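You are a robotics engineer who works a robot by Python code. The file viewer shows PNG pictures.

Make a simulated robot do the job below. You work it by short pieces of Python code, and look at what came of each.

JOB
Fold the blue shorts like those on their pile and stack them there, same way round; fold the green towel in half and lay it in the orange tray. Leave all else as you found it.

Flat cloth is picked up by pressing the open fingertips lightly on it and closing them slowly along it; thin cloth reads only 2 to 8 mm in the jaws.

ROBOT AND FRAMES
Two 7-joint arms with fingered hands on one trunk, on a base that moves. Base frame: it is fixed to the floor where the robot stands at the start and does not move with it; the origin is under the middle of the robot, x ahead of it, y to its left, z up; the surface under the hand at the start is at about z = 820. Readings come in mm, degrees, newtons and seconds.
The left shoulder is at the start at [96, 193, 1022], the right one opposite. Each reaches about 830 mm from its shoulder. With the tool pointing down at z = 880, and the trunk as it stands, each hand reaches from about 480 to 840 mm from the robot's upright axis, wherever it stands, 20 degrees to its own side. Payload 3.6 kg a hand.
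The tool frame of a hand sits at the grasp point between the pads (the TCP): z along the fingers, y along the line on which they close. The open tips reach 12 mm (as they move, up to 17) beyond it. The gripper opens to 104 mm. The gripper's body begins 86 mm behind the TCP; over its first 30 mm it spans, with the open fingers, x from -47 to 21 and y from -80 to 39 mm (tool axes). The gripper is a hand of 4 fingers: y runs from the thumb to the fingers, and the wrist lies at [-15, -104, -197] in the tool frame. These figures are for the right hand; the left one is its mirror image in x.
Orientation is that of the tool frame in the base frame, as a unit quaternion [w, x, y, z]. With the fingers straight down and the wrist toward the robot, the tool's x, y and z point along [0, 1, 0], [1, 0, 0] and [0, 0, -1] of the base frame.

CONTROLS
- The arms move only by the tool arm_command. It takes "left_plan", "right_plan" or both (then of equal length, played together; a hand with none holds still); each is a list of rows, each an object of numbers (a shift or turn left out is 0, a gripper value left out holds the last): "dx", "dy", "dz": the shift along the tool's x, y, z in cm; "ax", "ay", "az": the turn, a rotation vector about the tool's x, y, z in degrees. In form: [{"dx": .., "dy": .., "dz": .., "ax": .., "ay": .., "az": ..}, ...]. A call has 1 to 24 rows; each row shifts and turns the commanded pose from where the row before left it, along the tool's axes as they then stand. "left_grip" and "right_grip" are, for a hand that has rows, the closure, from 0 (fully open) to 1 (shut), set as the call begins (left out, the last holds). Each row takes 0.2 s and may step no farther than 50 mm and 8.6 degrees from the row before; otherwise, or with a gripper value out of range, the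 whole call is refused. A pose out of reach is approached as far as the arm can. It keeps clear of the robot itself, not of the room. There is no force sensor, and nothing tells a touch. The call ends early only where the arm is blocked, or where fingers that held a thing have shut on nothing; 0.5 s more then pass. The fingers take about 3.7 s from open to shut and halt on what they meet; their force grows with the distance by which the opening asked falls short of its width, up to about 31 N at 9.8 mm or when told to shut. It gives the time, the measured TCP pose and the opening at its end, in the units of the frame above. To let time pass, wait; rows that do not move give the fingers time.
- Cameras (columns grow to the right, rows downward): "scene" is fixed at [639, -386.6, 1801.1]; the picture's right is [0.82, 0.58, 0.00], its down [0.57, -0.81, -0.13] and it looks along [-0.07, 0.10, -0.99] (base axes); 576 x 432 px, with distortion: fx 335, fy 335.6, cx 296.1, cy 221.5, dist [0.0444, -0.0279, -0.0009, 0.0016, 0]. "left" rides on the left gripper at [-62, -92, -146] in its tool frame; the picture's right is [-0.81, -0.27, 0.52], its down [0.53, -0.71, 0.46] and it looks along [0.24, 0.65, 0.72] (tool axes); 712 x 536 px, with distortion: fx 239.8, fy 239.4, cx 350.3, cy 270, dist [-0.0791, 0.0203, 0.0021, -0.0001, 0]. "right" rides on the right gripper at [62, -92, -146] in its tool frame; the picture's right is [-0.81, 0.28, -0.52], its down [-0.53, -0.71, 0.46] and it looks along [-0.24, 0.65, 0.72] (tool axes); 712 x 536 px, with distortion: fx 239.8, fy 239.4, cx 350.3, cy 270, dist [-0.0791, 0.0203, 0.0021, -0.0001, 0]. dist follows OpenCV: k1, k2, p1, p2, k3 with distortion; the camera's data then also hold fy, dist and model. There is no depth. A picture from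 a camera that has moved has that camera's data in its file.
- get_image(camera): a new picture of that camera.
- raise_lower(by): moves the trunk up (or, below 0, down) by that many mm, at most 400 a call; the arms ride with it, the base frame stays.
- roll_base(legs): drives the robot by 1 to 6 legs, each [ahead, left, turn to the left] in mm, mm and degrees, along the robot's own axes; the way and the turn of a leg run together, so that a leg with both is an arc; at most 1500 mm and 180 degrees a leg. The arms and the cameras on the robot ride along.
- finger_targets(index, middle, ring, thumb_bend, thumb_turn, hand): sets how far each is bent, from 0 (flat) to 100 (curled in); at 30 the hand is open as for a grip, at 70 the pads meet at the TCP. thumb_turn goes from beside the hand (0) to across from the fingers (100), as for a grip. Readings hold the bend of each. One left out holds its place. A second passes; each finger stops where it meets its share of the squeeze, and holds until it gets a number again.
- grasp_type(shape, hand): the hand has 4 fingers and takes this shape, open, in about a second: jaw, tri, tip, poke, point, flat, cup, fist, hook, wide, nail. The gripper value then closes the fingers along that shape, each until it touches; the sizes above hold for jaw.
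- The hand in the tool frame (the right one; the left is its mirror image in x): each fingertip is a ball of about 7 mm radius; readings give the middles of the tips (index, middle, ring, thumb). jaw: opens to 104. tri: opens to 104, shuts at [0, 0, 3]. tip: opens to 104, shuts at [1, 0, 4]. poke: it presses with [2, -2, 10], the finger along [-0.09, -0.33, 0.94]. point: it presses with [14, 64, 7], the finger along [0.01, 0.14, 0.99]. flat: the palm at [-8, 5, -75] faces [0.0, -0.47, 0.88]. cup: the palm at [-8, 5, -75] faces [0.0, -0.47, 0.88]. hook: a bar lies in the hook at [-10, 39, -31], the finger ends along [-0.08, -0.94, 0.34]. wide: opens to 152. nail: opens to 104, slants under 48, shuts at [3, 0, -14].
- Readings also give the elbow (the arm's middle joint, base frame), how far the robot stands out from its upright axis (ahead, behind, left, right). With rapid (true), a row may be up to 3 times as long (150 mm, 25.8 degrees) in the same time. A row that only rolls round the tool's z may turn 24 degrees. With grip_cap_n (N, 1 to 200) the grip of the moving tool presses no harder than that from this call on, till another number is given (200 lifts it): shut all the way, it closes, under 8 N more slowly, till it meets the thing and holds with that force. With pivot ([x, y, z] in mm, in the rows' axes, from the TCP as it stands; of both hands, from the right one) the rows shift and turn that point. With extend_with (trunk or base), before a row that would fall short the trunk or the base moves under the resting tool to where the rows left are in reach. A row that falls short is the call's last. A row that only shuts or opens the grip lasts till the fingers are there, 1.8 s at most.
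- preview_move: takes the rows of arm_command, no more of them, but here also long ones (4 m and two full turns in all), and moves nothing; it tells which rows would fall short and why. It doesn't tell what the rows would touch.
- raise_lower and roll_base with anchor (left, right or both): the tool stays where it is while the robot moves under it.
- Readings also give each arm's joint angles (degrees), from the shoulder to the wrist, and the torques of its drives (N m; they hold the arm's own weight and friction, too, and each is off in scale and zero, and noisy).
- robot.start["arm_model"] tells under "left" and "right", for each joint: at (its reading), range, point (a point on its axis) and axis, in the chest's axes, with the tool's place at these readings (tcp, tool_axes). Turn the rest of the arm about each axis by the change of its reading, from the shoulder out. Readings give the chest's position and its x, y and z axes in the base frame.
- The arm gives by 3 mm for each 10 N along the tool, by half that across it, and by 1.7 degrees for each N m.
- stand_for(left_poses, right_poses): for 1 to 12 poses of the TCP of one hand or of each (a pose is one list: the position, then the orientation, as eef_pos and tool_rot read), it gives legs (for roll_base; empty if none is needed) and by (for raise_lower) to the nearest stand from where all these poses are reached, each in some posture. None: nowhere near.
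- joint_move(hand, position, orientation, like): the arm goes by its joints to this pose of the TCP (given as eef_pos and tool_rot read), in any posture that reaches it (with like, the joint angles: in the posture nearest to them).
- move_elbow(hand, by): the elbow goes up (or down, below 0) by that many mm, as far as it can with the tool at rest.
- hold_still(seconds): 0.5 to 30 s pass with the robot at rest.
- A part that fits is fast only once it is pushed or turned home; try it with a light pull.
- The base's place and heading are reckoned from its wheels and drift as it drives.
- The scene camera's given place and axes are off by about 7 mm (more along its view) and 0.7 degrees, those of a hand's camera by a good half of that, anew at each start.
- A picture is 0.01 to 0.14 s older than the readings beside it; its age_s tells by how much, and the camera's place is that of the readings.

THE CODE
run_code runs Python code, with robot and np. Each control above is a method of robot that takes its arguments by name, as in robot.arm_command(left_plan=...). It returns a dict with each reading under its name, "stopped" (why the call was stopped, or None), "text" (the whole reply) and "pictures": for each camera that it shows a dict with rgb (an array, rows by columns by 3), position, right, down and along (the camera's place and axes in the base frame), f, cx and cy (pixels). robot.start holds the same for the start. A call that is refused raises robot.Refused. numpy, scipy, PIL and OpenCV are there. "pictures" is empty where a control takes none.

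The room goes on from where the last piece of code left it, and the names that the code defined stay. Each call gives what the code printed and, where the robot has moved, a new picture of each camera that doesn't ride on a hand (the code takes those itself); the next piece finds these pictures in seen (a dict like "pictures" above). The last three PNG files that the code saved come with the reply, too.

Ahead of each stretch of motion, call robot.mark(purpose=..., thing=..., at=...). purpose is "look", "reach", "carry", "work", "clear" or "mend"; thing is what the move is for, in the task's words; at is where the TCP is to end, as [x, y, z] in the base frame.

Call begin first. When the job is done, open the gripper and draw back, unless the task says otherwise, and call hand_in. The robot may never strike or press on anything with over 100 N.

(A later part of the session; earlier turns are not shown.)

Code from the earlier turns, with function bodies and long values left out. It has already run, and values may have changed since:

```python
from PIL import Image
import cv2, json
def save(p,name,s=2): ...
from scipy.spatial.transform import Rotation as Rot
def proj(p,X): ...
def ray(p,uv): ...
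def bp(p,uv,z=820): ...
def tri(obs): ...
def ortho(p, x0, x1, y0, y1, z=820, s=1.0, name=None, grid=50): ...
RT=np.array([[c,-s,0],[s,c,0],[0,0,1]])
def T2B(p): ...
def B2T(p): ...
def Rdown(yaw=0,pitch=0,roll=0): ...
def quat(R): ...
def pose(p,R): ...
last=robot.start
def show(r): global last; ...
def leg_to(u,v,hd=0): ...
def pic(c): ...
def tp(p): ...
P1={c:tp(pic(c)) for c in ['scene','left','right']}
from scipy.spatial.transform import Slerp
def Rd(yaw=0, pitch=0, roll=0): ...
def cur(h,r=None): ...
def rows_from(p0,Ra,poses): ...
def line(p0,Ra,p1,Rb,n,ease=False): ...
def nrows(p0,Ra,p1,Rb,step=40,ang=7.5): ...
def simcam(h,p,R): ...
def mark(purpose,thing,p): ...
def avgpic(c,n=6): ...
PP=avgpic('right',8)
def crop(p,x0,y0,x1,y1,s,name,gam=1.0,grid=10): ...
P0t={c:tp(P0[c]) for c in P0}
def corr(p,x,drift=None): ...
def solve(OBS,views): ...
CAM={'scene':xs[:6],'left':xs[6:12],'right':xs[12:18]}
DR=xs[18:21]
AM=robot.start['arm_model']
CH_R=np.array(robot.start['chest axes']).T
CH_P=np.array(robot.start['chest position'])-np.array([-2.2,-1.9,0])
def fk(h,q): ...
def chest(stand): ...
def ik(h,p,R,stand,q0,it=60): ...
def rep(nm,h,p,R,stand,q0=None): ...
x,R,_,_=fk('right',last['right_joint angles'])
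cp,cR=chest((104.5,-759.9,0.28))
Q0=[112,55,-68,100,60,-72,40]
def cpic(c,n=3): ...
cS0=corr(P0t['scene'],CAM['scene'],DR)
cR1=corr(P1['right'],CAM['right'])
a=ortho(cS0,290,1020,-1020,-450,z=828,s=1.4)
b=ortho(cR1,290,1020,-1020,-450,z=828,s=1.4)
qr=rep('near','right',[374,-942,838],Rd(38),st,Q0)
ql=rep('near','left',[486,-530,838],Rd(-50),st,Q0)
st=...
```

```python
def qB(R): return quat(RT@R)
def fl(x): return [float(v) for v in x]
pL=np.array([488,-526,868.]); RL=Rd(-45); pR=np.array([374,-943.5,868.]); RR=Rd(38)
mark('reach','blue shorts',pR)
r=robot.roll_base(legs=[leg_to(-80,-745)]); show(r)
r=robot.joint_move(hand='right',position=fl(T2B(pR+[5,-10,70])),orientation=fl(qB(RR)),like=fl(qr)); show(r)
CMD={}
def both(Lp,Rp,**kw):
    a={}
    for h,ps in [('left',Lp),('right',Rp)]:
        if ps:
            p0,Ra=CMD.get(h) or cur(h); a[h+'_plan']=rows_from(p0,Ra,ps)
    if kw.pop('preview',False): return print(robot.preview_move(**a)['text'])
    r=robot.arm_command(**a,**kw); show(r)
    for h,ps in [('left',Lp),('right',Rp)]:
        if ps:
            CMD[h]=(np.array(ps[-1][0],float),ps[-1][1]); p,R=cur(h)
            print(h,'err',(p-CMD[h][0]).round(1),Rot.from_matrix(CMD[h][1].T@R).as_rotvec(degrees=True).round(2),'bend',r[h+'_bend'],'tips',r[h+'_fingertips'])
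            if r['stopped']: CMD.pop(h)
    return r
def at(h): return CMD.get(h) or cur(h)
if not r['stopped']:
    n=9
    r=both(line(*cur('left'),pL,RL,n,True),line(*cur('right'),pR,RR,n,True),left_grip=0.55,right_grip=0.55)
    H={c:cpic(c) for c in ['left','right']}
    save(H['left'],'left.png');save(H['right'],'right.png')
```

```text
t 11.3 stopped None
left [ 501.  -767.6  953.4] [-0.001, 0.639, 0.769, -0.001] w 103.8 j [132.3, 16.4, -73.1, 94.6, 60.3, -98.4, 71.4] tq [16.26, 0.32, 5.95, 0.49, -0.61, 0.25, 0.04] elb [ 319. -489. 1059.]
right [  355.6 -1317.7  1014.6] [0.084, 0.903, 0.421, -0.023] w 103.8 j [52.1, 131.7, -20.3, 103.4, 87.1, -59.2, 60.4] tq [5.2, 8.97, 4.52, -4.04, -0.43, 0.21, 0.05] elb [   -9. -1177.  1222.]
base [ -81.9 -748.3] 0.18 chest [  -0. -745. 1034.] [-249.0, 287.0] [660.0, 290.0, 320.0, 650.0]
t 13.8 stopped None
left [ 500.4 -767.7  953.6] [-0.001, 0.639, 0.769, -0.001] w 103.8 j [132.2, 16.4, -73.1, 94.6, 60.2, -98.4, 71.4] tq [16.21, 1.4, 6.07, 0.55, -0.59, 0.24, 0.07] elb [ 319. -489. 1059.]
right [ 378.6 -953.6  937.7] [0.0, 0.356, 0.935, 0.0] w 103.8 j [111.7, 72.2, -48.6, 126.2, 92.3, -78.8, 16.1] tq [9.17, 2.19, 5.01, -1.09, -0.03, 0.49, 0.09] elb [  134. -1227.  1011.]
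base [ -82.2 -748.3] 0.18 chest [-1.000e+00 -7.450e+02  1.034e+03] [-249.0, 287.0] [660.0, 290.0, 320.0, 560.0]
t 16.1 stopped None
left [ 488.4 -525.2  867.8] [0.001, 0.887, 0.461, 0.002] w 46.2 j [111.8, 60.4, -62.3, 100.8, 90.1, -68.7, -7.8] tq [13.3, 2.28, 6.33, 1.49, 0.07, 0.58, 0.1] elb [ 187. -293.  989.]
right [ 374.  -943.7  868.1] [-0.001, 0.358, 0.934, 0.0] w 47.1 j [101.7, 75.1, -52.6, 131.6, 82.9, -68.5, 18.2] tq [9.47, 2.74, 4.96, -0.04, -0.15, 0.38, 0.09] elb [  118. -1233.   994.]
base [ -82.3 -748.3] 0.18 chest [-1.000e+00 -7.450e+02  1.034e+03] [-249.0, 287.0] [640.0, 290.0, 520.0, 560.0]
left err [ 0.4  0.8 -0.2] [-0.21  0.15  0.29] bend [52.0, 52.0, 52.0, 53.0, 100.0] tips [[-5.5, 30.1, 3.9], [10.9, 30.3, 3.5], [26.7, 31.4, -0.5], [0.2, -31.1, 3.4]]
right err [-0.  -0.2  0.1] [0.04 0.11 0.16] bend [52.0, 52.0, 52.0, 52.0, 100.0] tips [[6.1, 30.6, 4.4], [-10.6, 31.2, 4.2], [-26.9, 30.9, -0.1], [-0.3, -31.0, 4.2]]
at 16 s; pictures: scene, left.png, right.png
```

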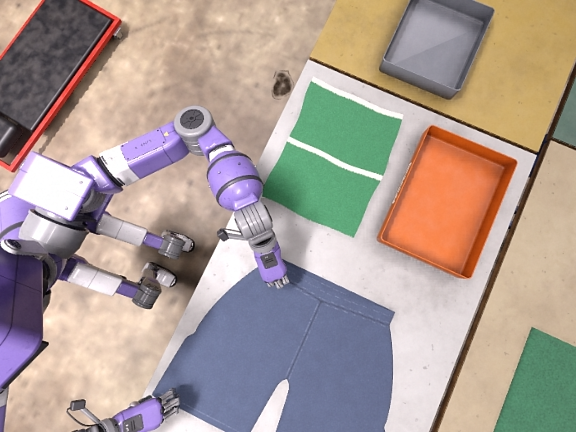

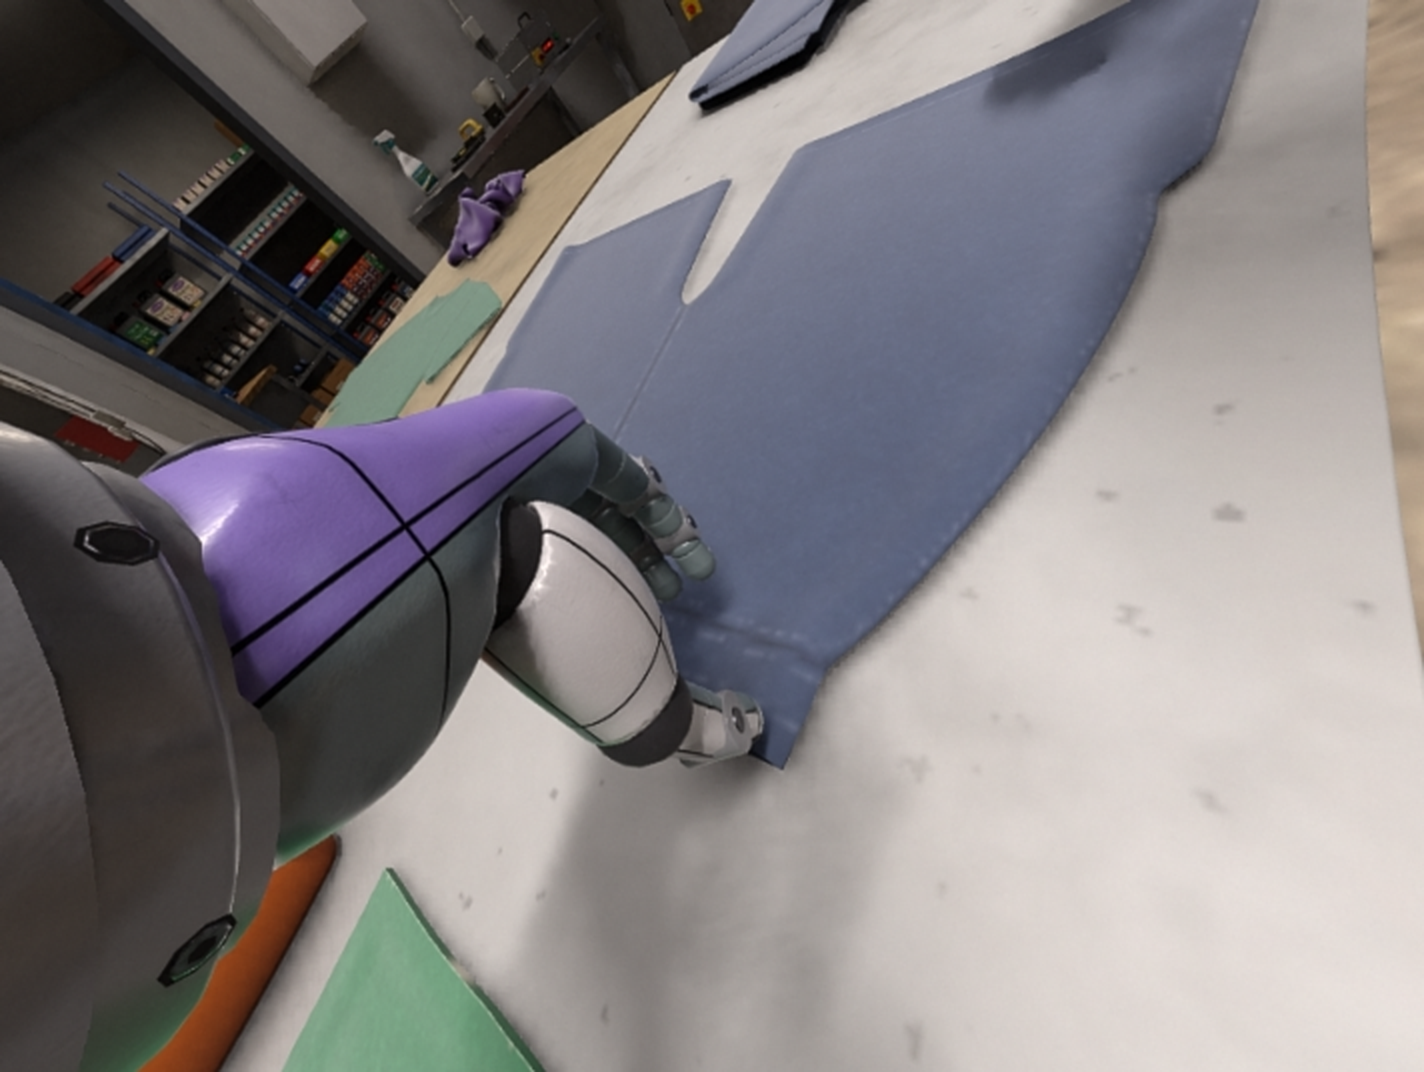

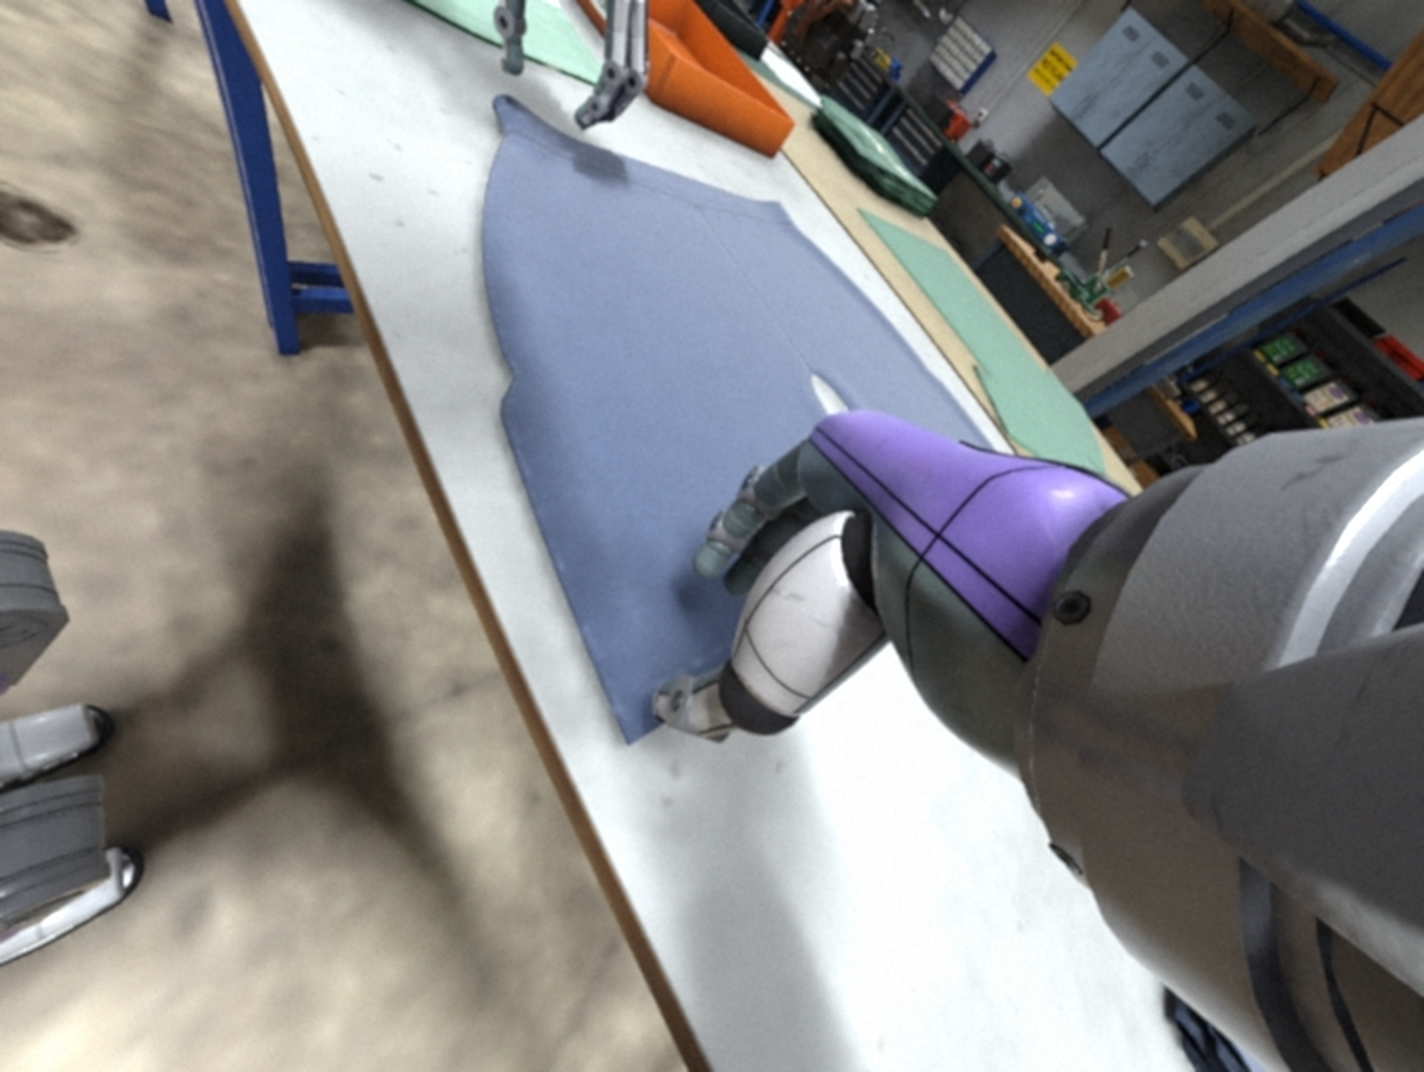

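```python
def tipsW(h,r=None):
    r=r or last; p,R=cur(h,r); return p+np.array(r[h+'_fingertips'])@R.T
def otips(q,hs,x0,x1,y0,y1,z,s):
    im=ortho(q,x0,x1,y0,y1,z=z,s=s)
    for h in hs:
        for t in tipsW(h): cv2.circle(im,(int((y1-t[1])*s),int((x1-t[0])*s)),int(7*s),(255,0,0),1)
    return im
a=otips(H['left'],['left'],300,580,-680,-450,828,3); b=otips(H['right'],['right'],300,580,-1050,-820,828,3)
Image.fromarray(np.hstack([a,b])).save('c1.png')
a=ortho(H['left'],290,480,-720,-450,z=824,s=3);b=ortho(H['right'],290,480,-720,-450,z=824,s=3)
st_=lambda im:(np.clip((im.astype(float)-np.percentile(im,45))/(np.percentile(im,99.5)-np.percentile(im,45)+1)*155+100,0,255)).astype(np.uint8)
Image.fromarray(np.hstack([st_(a),st_(b)])).save('c2.png')
crop(H['left'],330,0,450,70,10,'c3.png',0.6)
for a,b in [((612,256),(188,88.5)),((611.5,204),(201,111))]:
    print(tri([(H['left'],a),(H['right'],b)]))
SC=cpic('scene')
print('knee?',tri([(SC,(146,292)),(H['right'],(25,415))]),tri([(SC,(177,243)),(H['right'],(8,295))]))
```

```text
(array([ 347.43458982, -615.91961709,  821.68783723]), [array([-2.2, -0.5]), array([-1. , -0.3])])
(array([ 349.42005744, -657.4450153 ,  822.62437929]), [array([-4. , -0.6]), array([-2. , -0.5])])
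knee? (array([  70.70498654, -842.45755777,  451.01041206]), [array([3.2, 1.8]), array([-20.3,   6.3])]) (array([  67.18855126, -625.08752222,  408.33418131]), [array([1.5, 0.8]), array([-8.1,  0.5])])
at 16 s; pictures: c1.png, c2.png, c3.png
```

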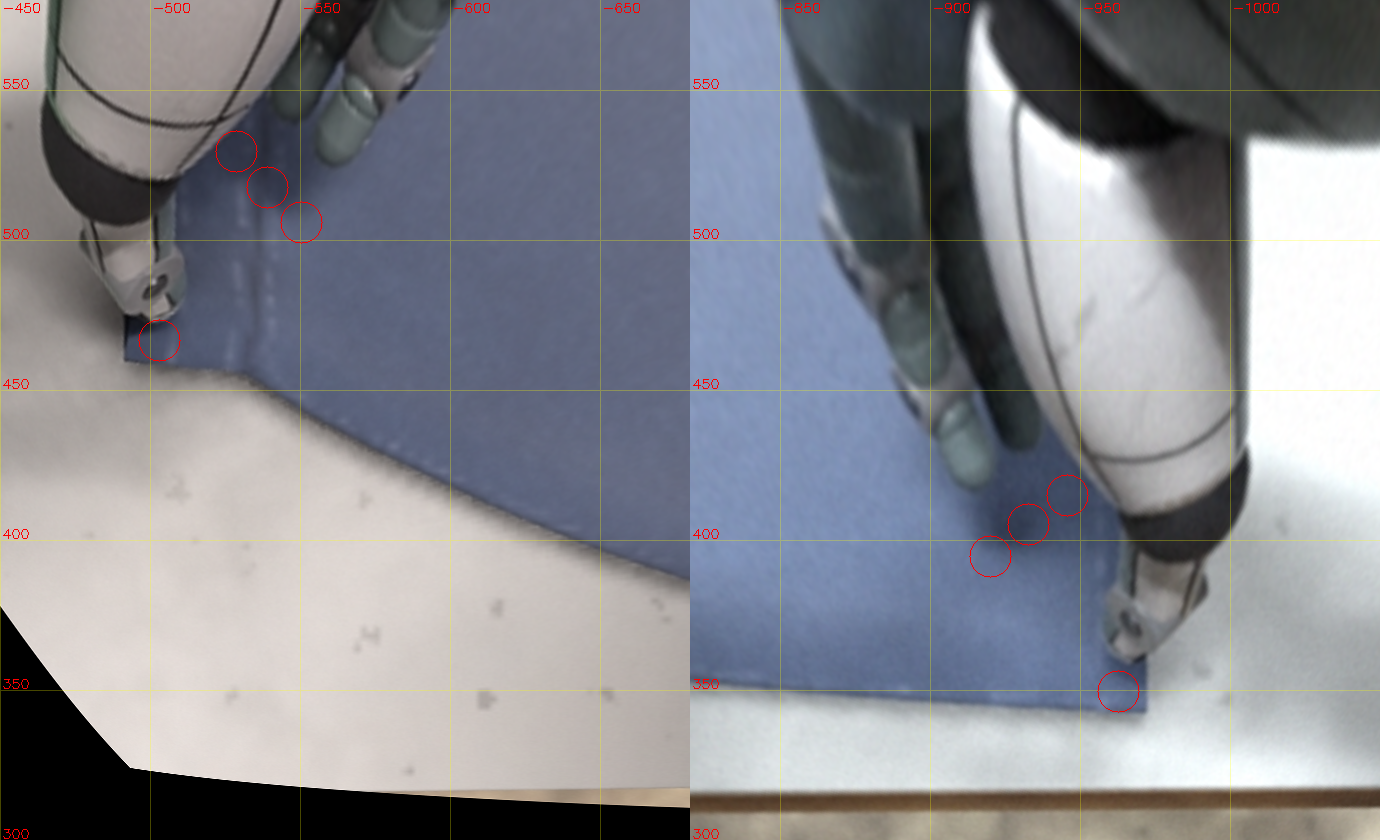

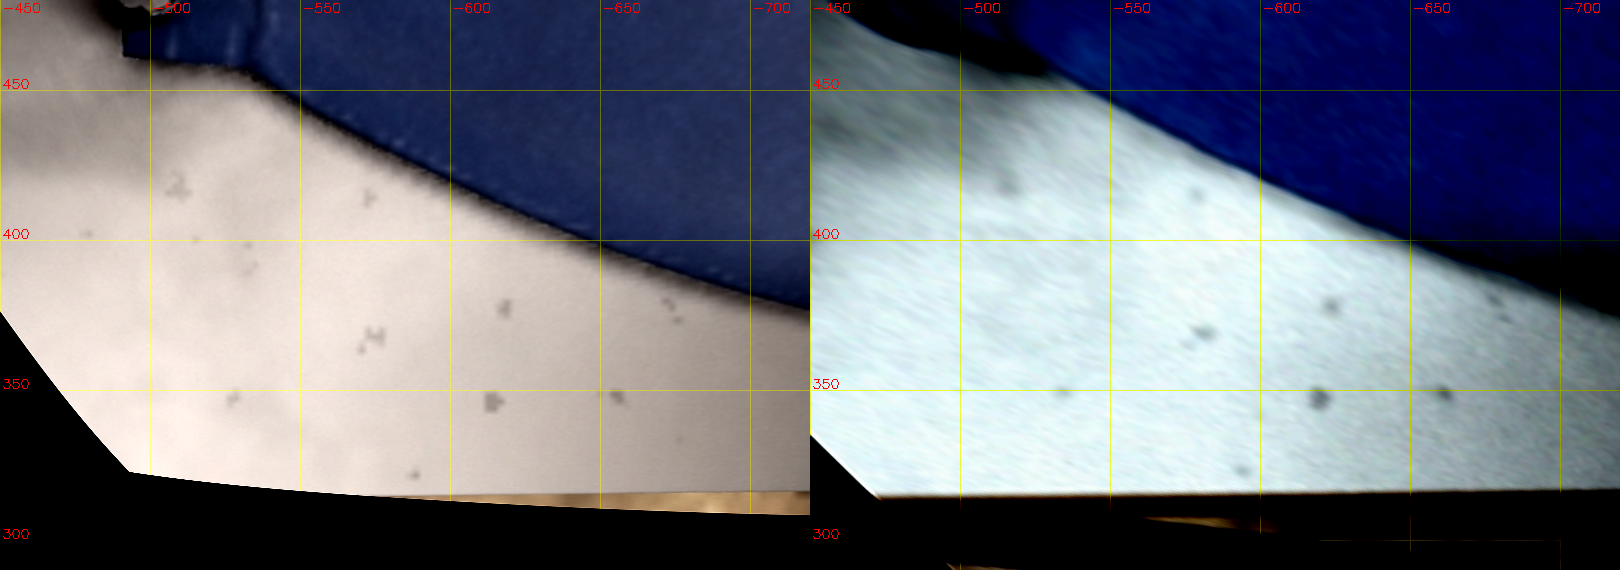

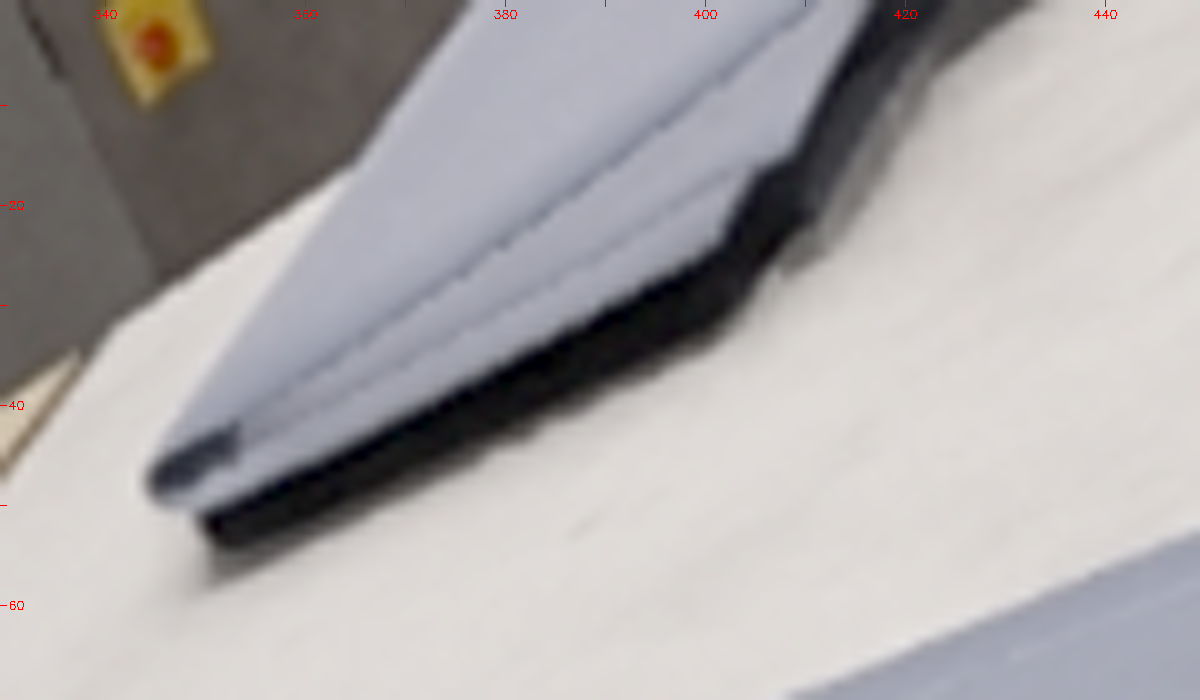

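```python
gL=np.array([490,-526,836.]); gR=np.array([376,-942.5,836.])
def prof(p0,Ra,p1,Rb,ts):
    sl=Slerp([0,1],Rot.from_matrix([Ra,Rb])); return [(np.array(p0)*(1-t)+np.array(p1)*t,sl(t).as_matrix()) for t in ts]
ts=[0.35,0.65,0.85,0.95,1]
hov=last
r=both(prof(*at('left'),gL,RL,ts),prof(*at('right'),gR,RR,ts))
def look(box=None,s=4):
    global H
    H={c:cpic(c) for c in ['left','right']}
    a=crop(H['left'],280,230,480,450,s,None,0.8,0); b=crop(H['right'],240,230,440,450,s,None,0.8,0)
    Image.fromarray(np.hstack([a,b])).save('c1.png')
look()
```

```text
t 17.5 stopped None
left [ 490.1 -525.5  835.8] [0.0, 0.887, 0.462, 0.001] w 46.5 j [109.7, 60.9, -65.4, 101.0, 88.7, -64.1, -8.5] tq [12.45, 2.95, 6.41, 1.52, 0.15, 0.73, 0.02] elb [ 184. -292.  982.]
right [ 376.1 -942.6  836.4] [-0.001, 0.358, 0.934, 0.0] w 47.1 j [97.3, 75.4, -54.8, 131.9, 78.1, -64.1, 18.2] tq [8.87, 3.09, 4.99, 0.31, -0.1, 0.43, 0.03] elb [  114. -1233.   986.]
base [ -82.2 -748.3] 0.18 chest [-1.000e+00 -7.450e+02  1.034e+03] [-249.0, 287.0] [640.0, 290.0, 520.0, 560.0]
left err [ 0.1  0.5 -0.2] [-0.05  0.1   0.19] bend [52.0, 52.0, 52.0, 53.0, 100.0] tips [[-5.5, 30.1, 3.9], [10.9, 30.3, 3.5], [26.7, 31.4, -0.5], [0.2, -31.1, 3.4]]
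right err [ 0.1 -0.1  0.4] [0.04 0.11 0.16] bend [52.0, 52.0, 52.0, 52.0, 100.0] tips [[6.1, 30.6, 4.4], [-10.6, 31.2, 4.2], [-26.9, 30.9, -0.1], [-0.3, -31.0, 4.2]]
at 17 s; pictures: scene, c1.png
```

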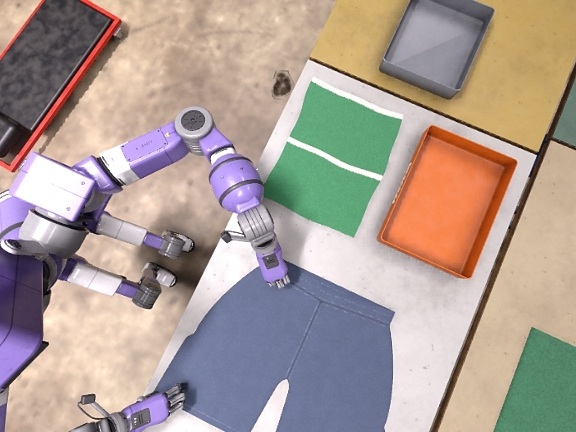

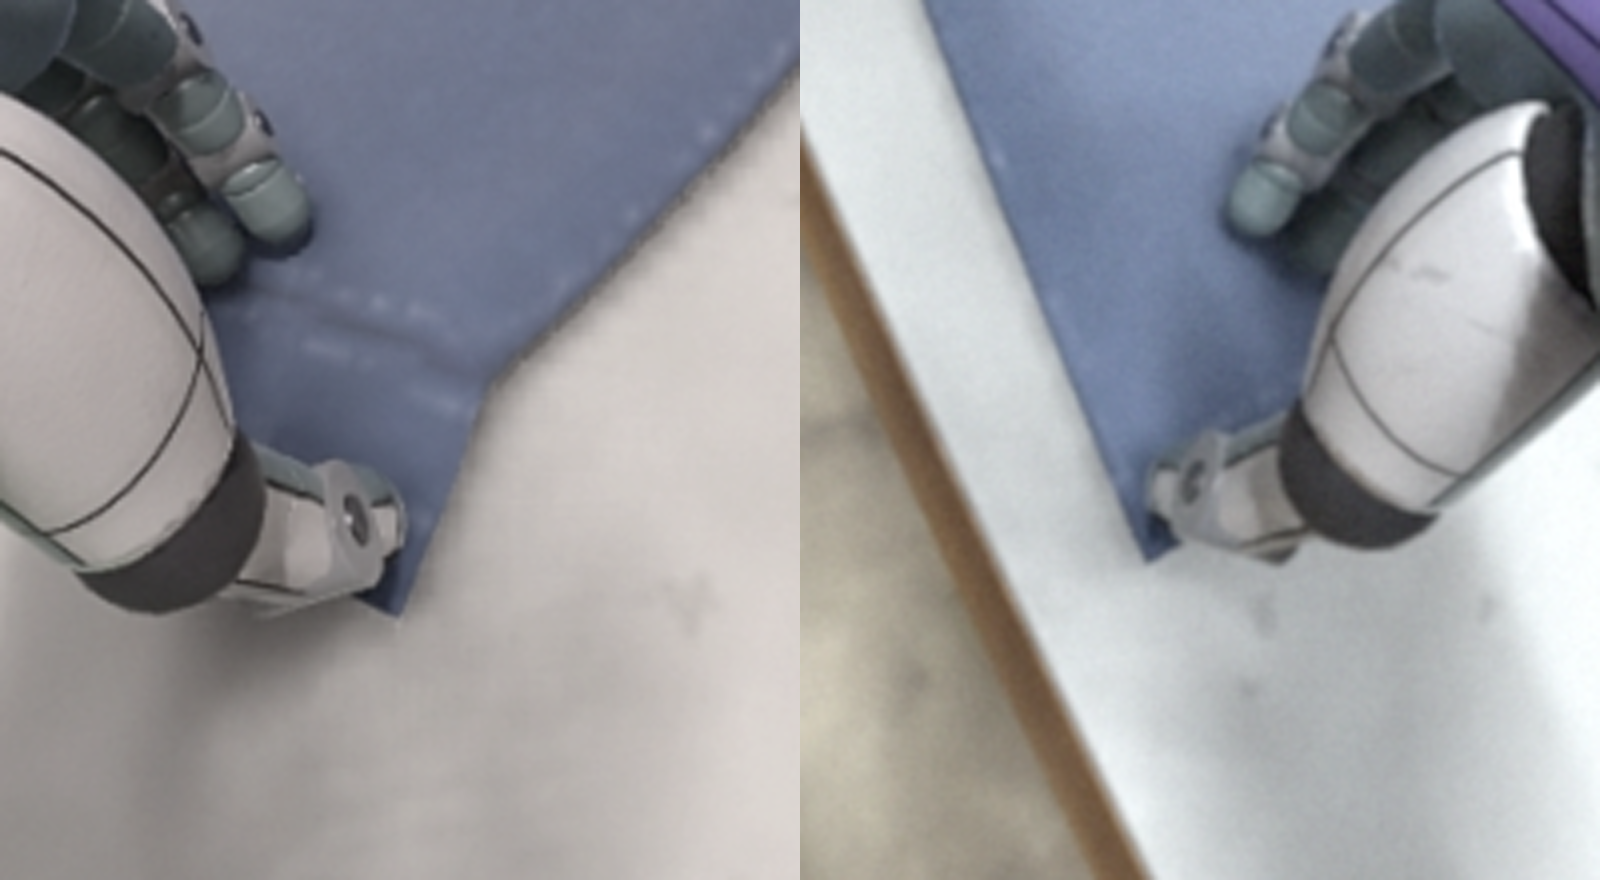

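```python
gL[2]=833; gR[2]=833
r=both([(gL,RL)],[(gR,RR)]); look()
```

```text
t 17.9 stopped None
left [ 490.1 -525.5  834.3] [0.0, 0.887, 0.462, 0.001] w 46.2 j [109.4, 60.9, -65.4, 101.0, 88.6, -63.9, -8.5] tq [11.62, 3.35, 5.84, 1.8, 0.04, 0.57, 0.05] elb [ 183. -292.  981.]
right [ 376.2 -942.7  834. ] [0.0, 0.358, 0.934, 0.001] w 47.1 j [96.9, 75.5, -54.9, 131.9, 77.7, -63.7, 18.2] tq [8.18, 3.89, 4.53, 0.66, -0.03, 0.31, 0.02] elb [  114. -1233.   986.]
base [ -82.2 -748.3] 0.18 chest [-1.000e+00 -7.450e+02  1.034e+03] [-249.0, 287.0] [640.0, 290.0, 520.0, 560.0]
left err [0.1 0.5 1.3] [-0.05  0.1   0.19] bend [52.0, 52.0, 52.0, 53.0, 100.0] tips [[-5.5, 30.1, 3.9], [10.9, 30.3, 3.5], [26.7, 31.4, -0.5], [0.2, -31.1, 3.4]]
right err [ 0.2 -0.2  1. ] [-0.11  0.04  0.16] bend [52.0, 52.0, 52.0, 52.0, 100.0] tips [[6.1, 30.6, 4.4], [-10.6, 31.2, 4.2], [-26.9, 30.9, -0.1], [0.5, -31.8, 3.3]]
at 18 s; pictures: scene, c1.png
```

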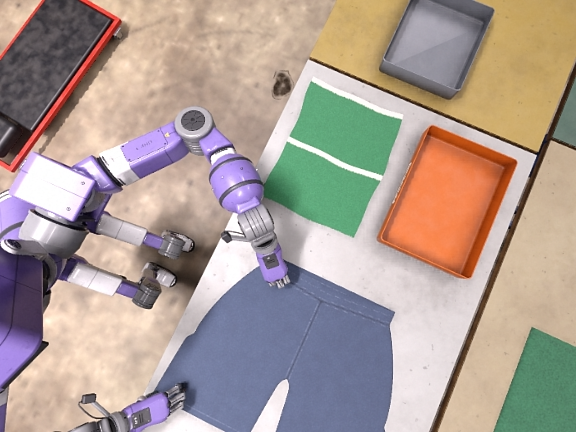

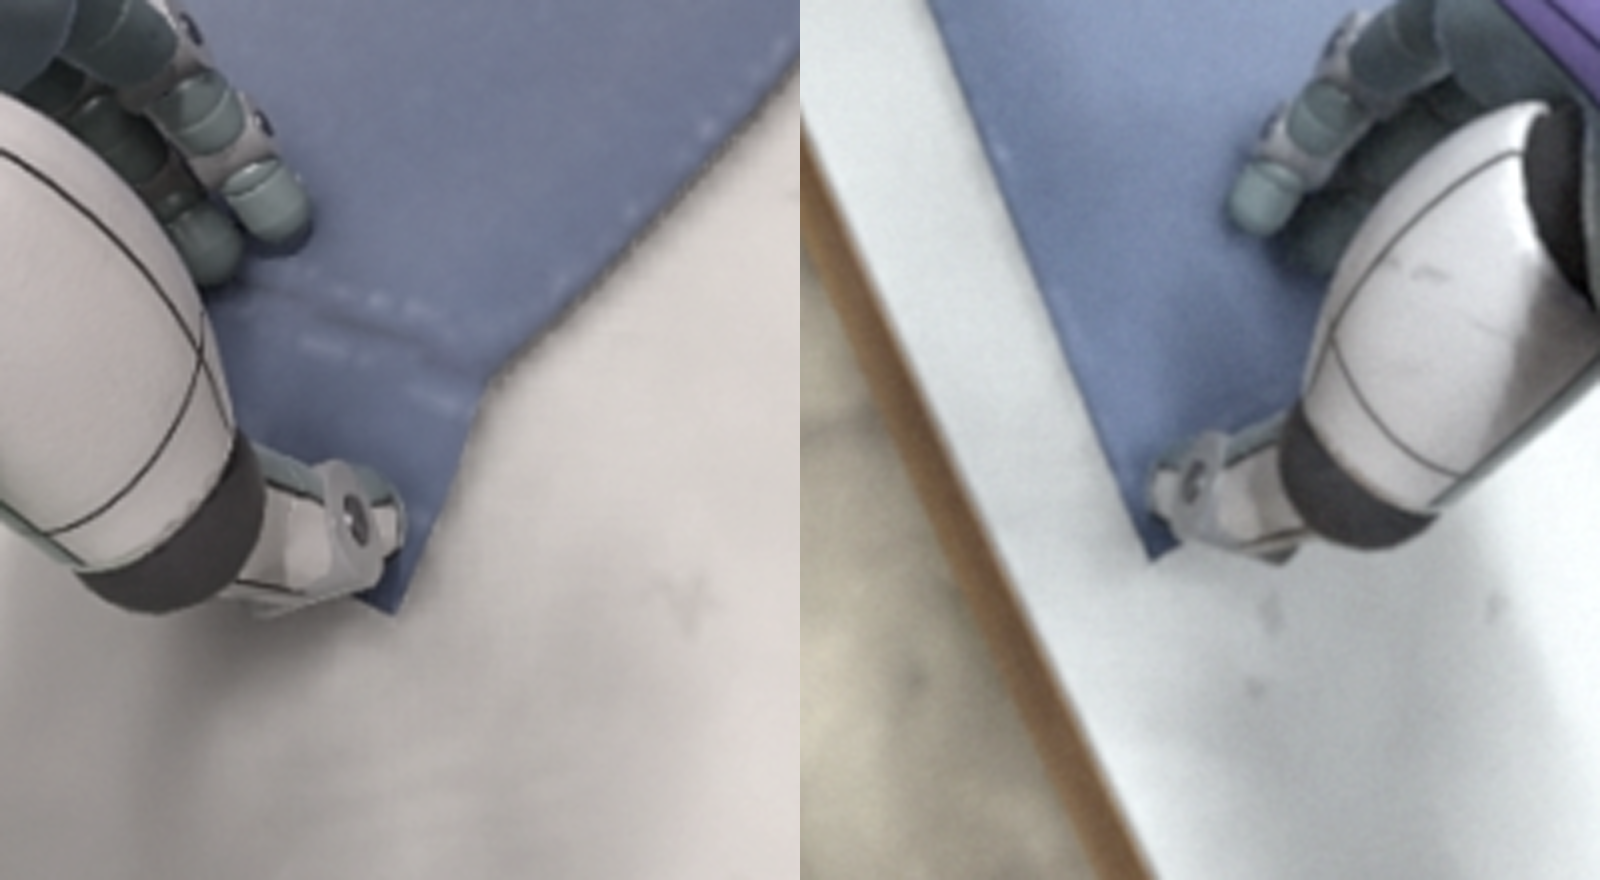

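```python
mark('work','blue shorts',gR+RR[:,1]*21)
def pinch(p,R,d,n=8,dz=-0.7,hold=3):
    return [(p+R[:,1]*d*min(1,i/n)+np.array([0,0,dz*min(1,i/2)]),R) for i in range(1,n+hold+1)]
r=both(pinch(gL,RL,21),pinch(gR,RR,21),left_grip=1,right_grip=1); look()
```

```text
t 20.6 stopped None
left [ 504.4 -541.7  834.7] [0.001, 0.887, 0.461, 0.002] w 0.0 j [110.2, 57.0, -65.7, 98.2, 87.0, -64.4, -7.7] tq [11.24, 3.41, 5.05, 1.06, -0.12, 0.05, -0.03] elb [ 201. -305.  978.]
right [ 392.7 -929.   834.5] [0.0, 0.356, 0.935, 0.002] w 0.0 j [100.1, 70.9, -57.7, 129.1, 76.0, -65.2, 19.3] tq [7.59, 3.81, 3.68, 0.44, -0.11, -0.12, -0.04] elb [  136. -1224.   979.]
base [ -82.3 -748.3] 0.18 chest [-1.000e+00 -7.450e+02  1.034e+03] [-249.0, 287.0] [640.0, 290.0, 510.0, 550.0]
left err [-0.4 -0.9  2.4] [-0.21  0.15  0.29] bend [68.0, 70.0, 72.0, 70.0, 100.0] tips [[-7.2, 4.4, 4.5], [13.1, 4.8, 5.9], [27.5, -0.7, 0.7], [1.1, -11.2, 4.9]]
right err [0.1 0.6 2.2] [-0.21  0.08 -0.1 ] bend [68.0, 70.0, 71.0, 70.0, 100.0] tips [[5.4, 5.6, 4.9], [-11.3, 5.9, 5.2], [-28.3, 2.8, 1.0], [-0.4, -8.4, 3.6]]
at 21 s; pictures: scene, c1.png
```

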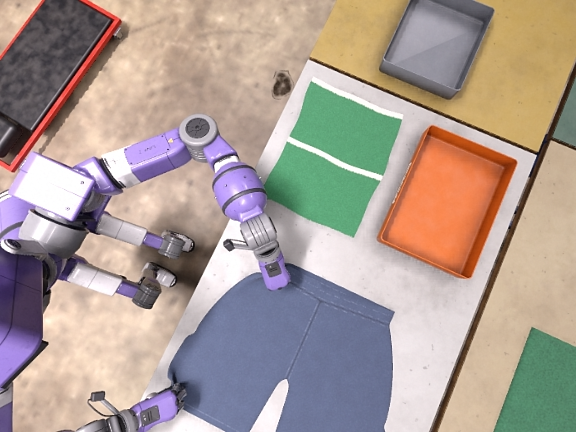

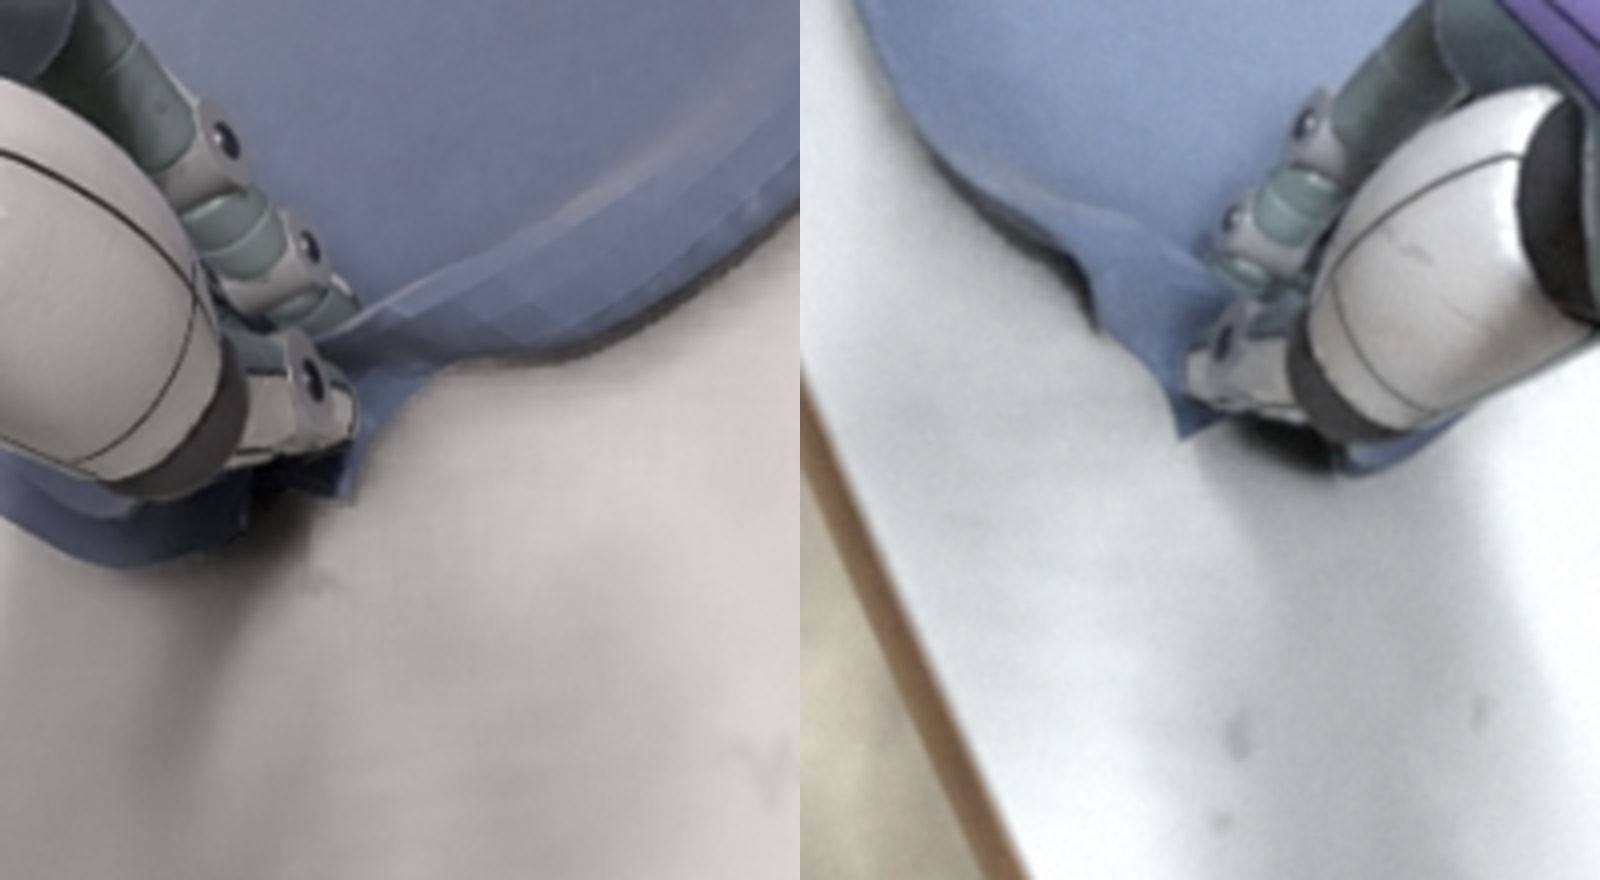

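```python
save(H['left'],'left.png');save(H['right'],'right.png')
SC=cpic('scene'); ortho(SC,290,1020,-1050,-420,z=826,s=1.4,name='c2.png');
```

```text
at 24 s; pictures: left.png, right.png, c2.png
```

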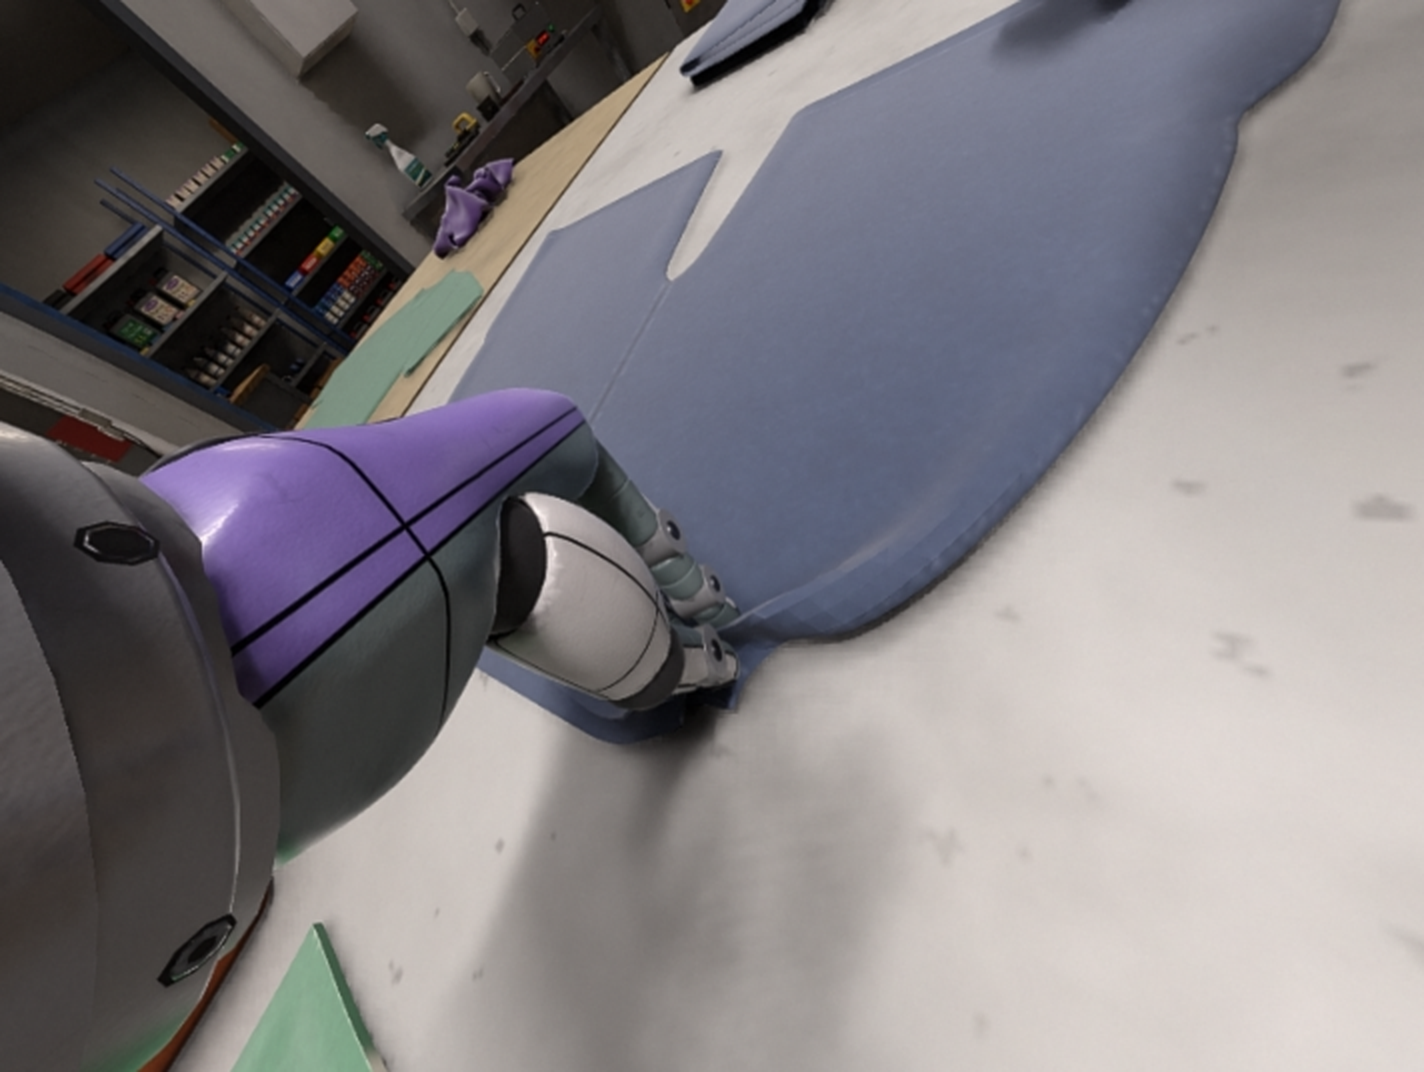

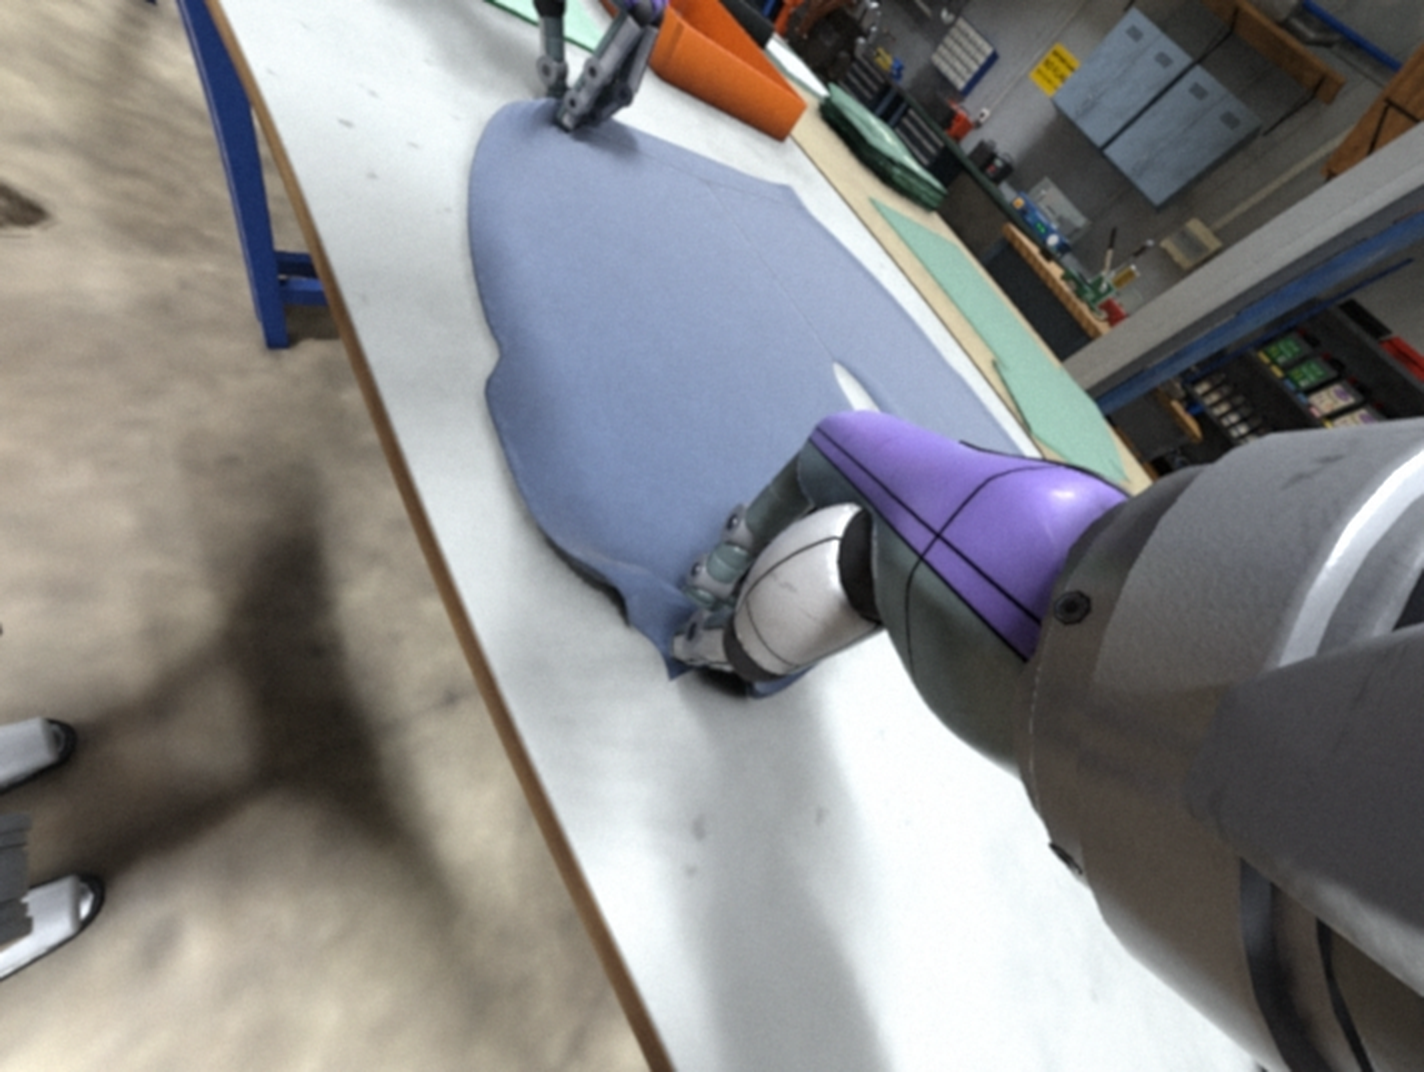

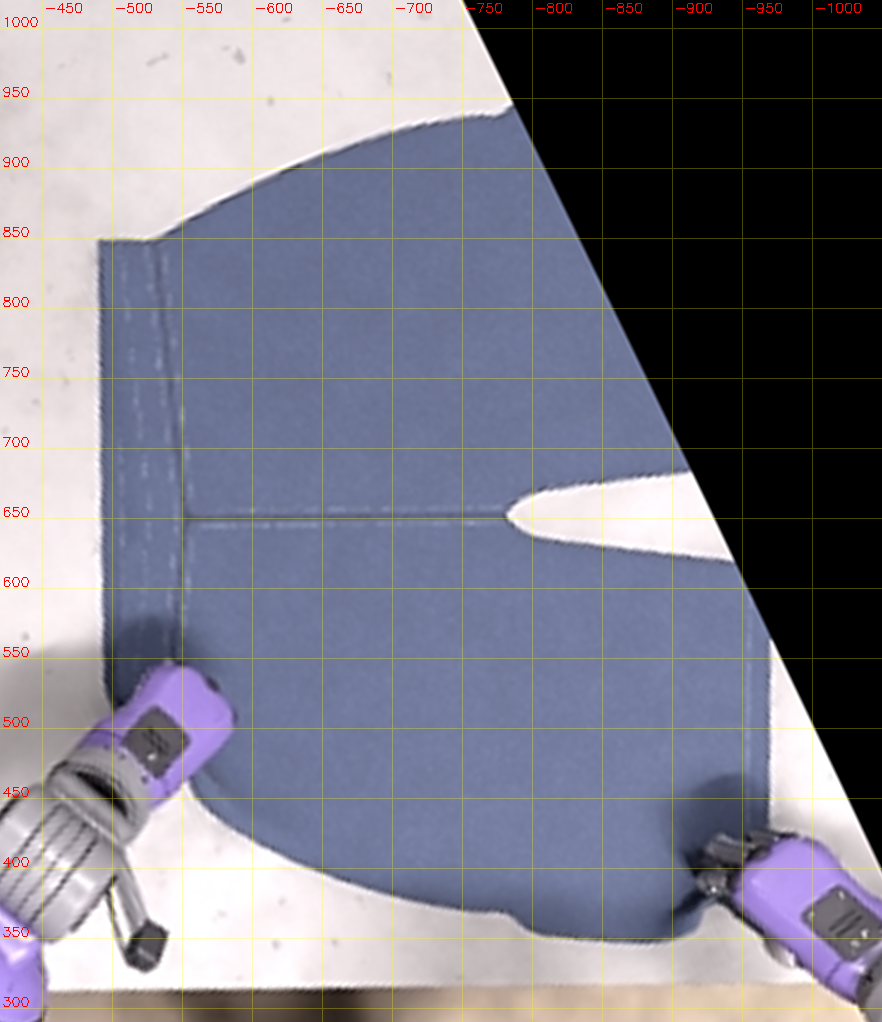

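```python
UC=653.
sL=CMD['left'][0].copy(); sR=CMD['right'][0].copy(); print(sL,sR)
def arcpt(s,th,yaw0,uc=UC,z0=834.5):
    t=np.radians(th); r_=uc-s[0]
    f=1-0.07*abs(np.sin(t))-0.05*abs(np.sin(2*t))
    return (np.array([uc-r_*f*np.cos(t),s[1],z0+r_*f*np.sin(t)]),Rd(yaw0*np.cos(t)))
ths=[3,7,12,18,24]
mark('work','blue shorts',arcpt(sR,24,38)[0])
r=both([arcpt(sL,t,-45) for t in ths],[arcpt(sR,t,38) for t in ths])
def look2(s=1.2):
    global H
    H={c:cpic(c) for c in ['left','right']}
    save(H['left'],'left.png',2);save(H['right'],'right.png',2)
look2()
```

```text
[ 504.8492424 -540.8492424  832.3      ] [ 392.54822583 -929.57110902  832.3       ]
t 25.1 stopped None
left [ 526.8 -540.2  890.7] [0.0, 0.87, 0.493, -0.001] w 0.0 j [116.8, 52.8, -63.3, 92.3, 87.2, -71.9, -4.2] tq [15.02, 2.03, 6.62, 1.46, -0.01, 0.62, 0.0] elb [ 222. -318.  998.]
right [ 430.9 -929.6  934.2] [-0.002, 0.384, 0.924, 0.001] w 0.0 j [113.6, 61.2, -51.8, 117.8, 84.2, -81.6, 19.6] tq [11.74, 1.76, 5.17, -0.06, -0.17, 0.38, 0.07] elb [  187. -1199.  1000.]
base [ -82.2 -748.3] 0.18 chest [-1.000e+00 -7.450e+02  1.034e+03] [-249.0, 287.0] [660.0, 290.0, 500.0, 530.0]
left err [ 0.3  0.6 -0.1] [ 0.06 -0.1   0.03] bend [68.0, 70.0, 72.0, 70.0, 100.0] tips [[-7.3, 4.7, 5.1], [11.1, 4.3, 5.2], [27.5, -0.7, 0.7], [1.1, -9.8, 4.0]]
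right err [0.2 0.  0.7] [-0.02  0.26  0.06] bend [68.0, 70.0, 73.0, 70.0, 100.0] tips [[6.1, 6.8, 4.7], [-7.8, 5.4, 5.0], [-26.3, -5.3, -1.8], [0.8, -8.2, 4.1]]
at 26 s; pictures: scene, left.png, right.png
```

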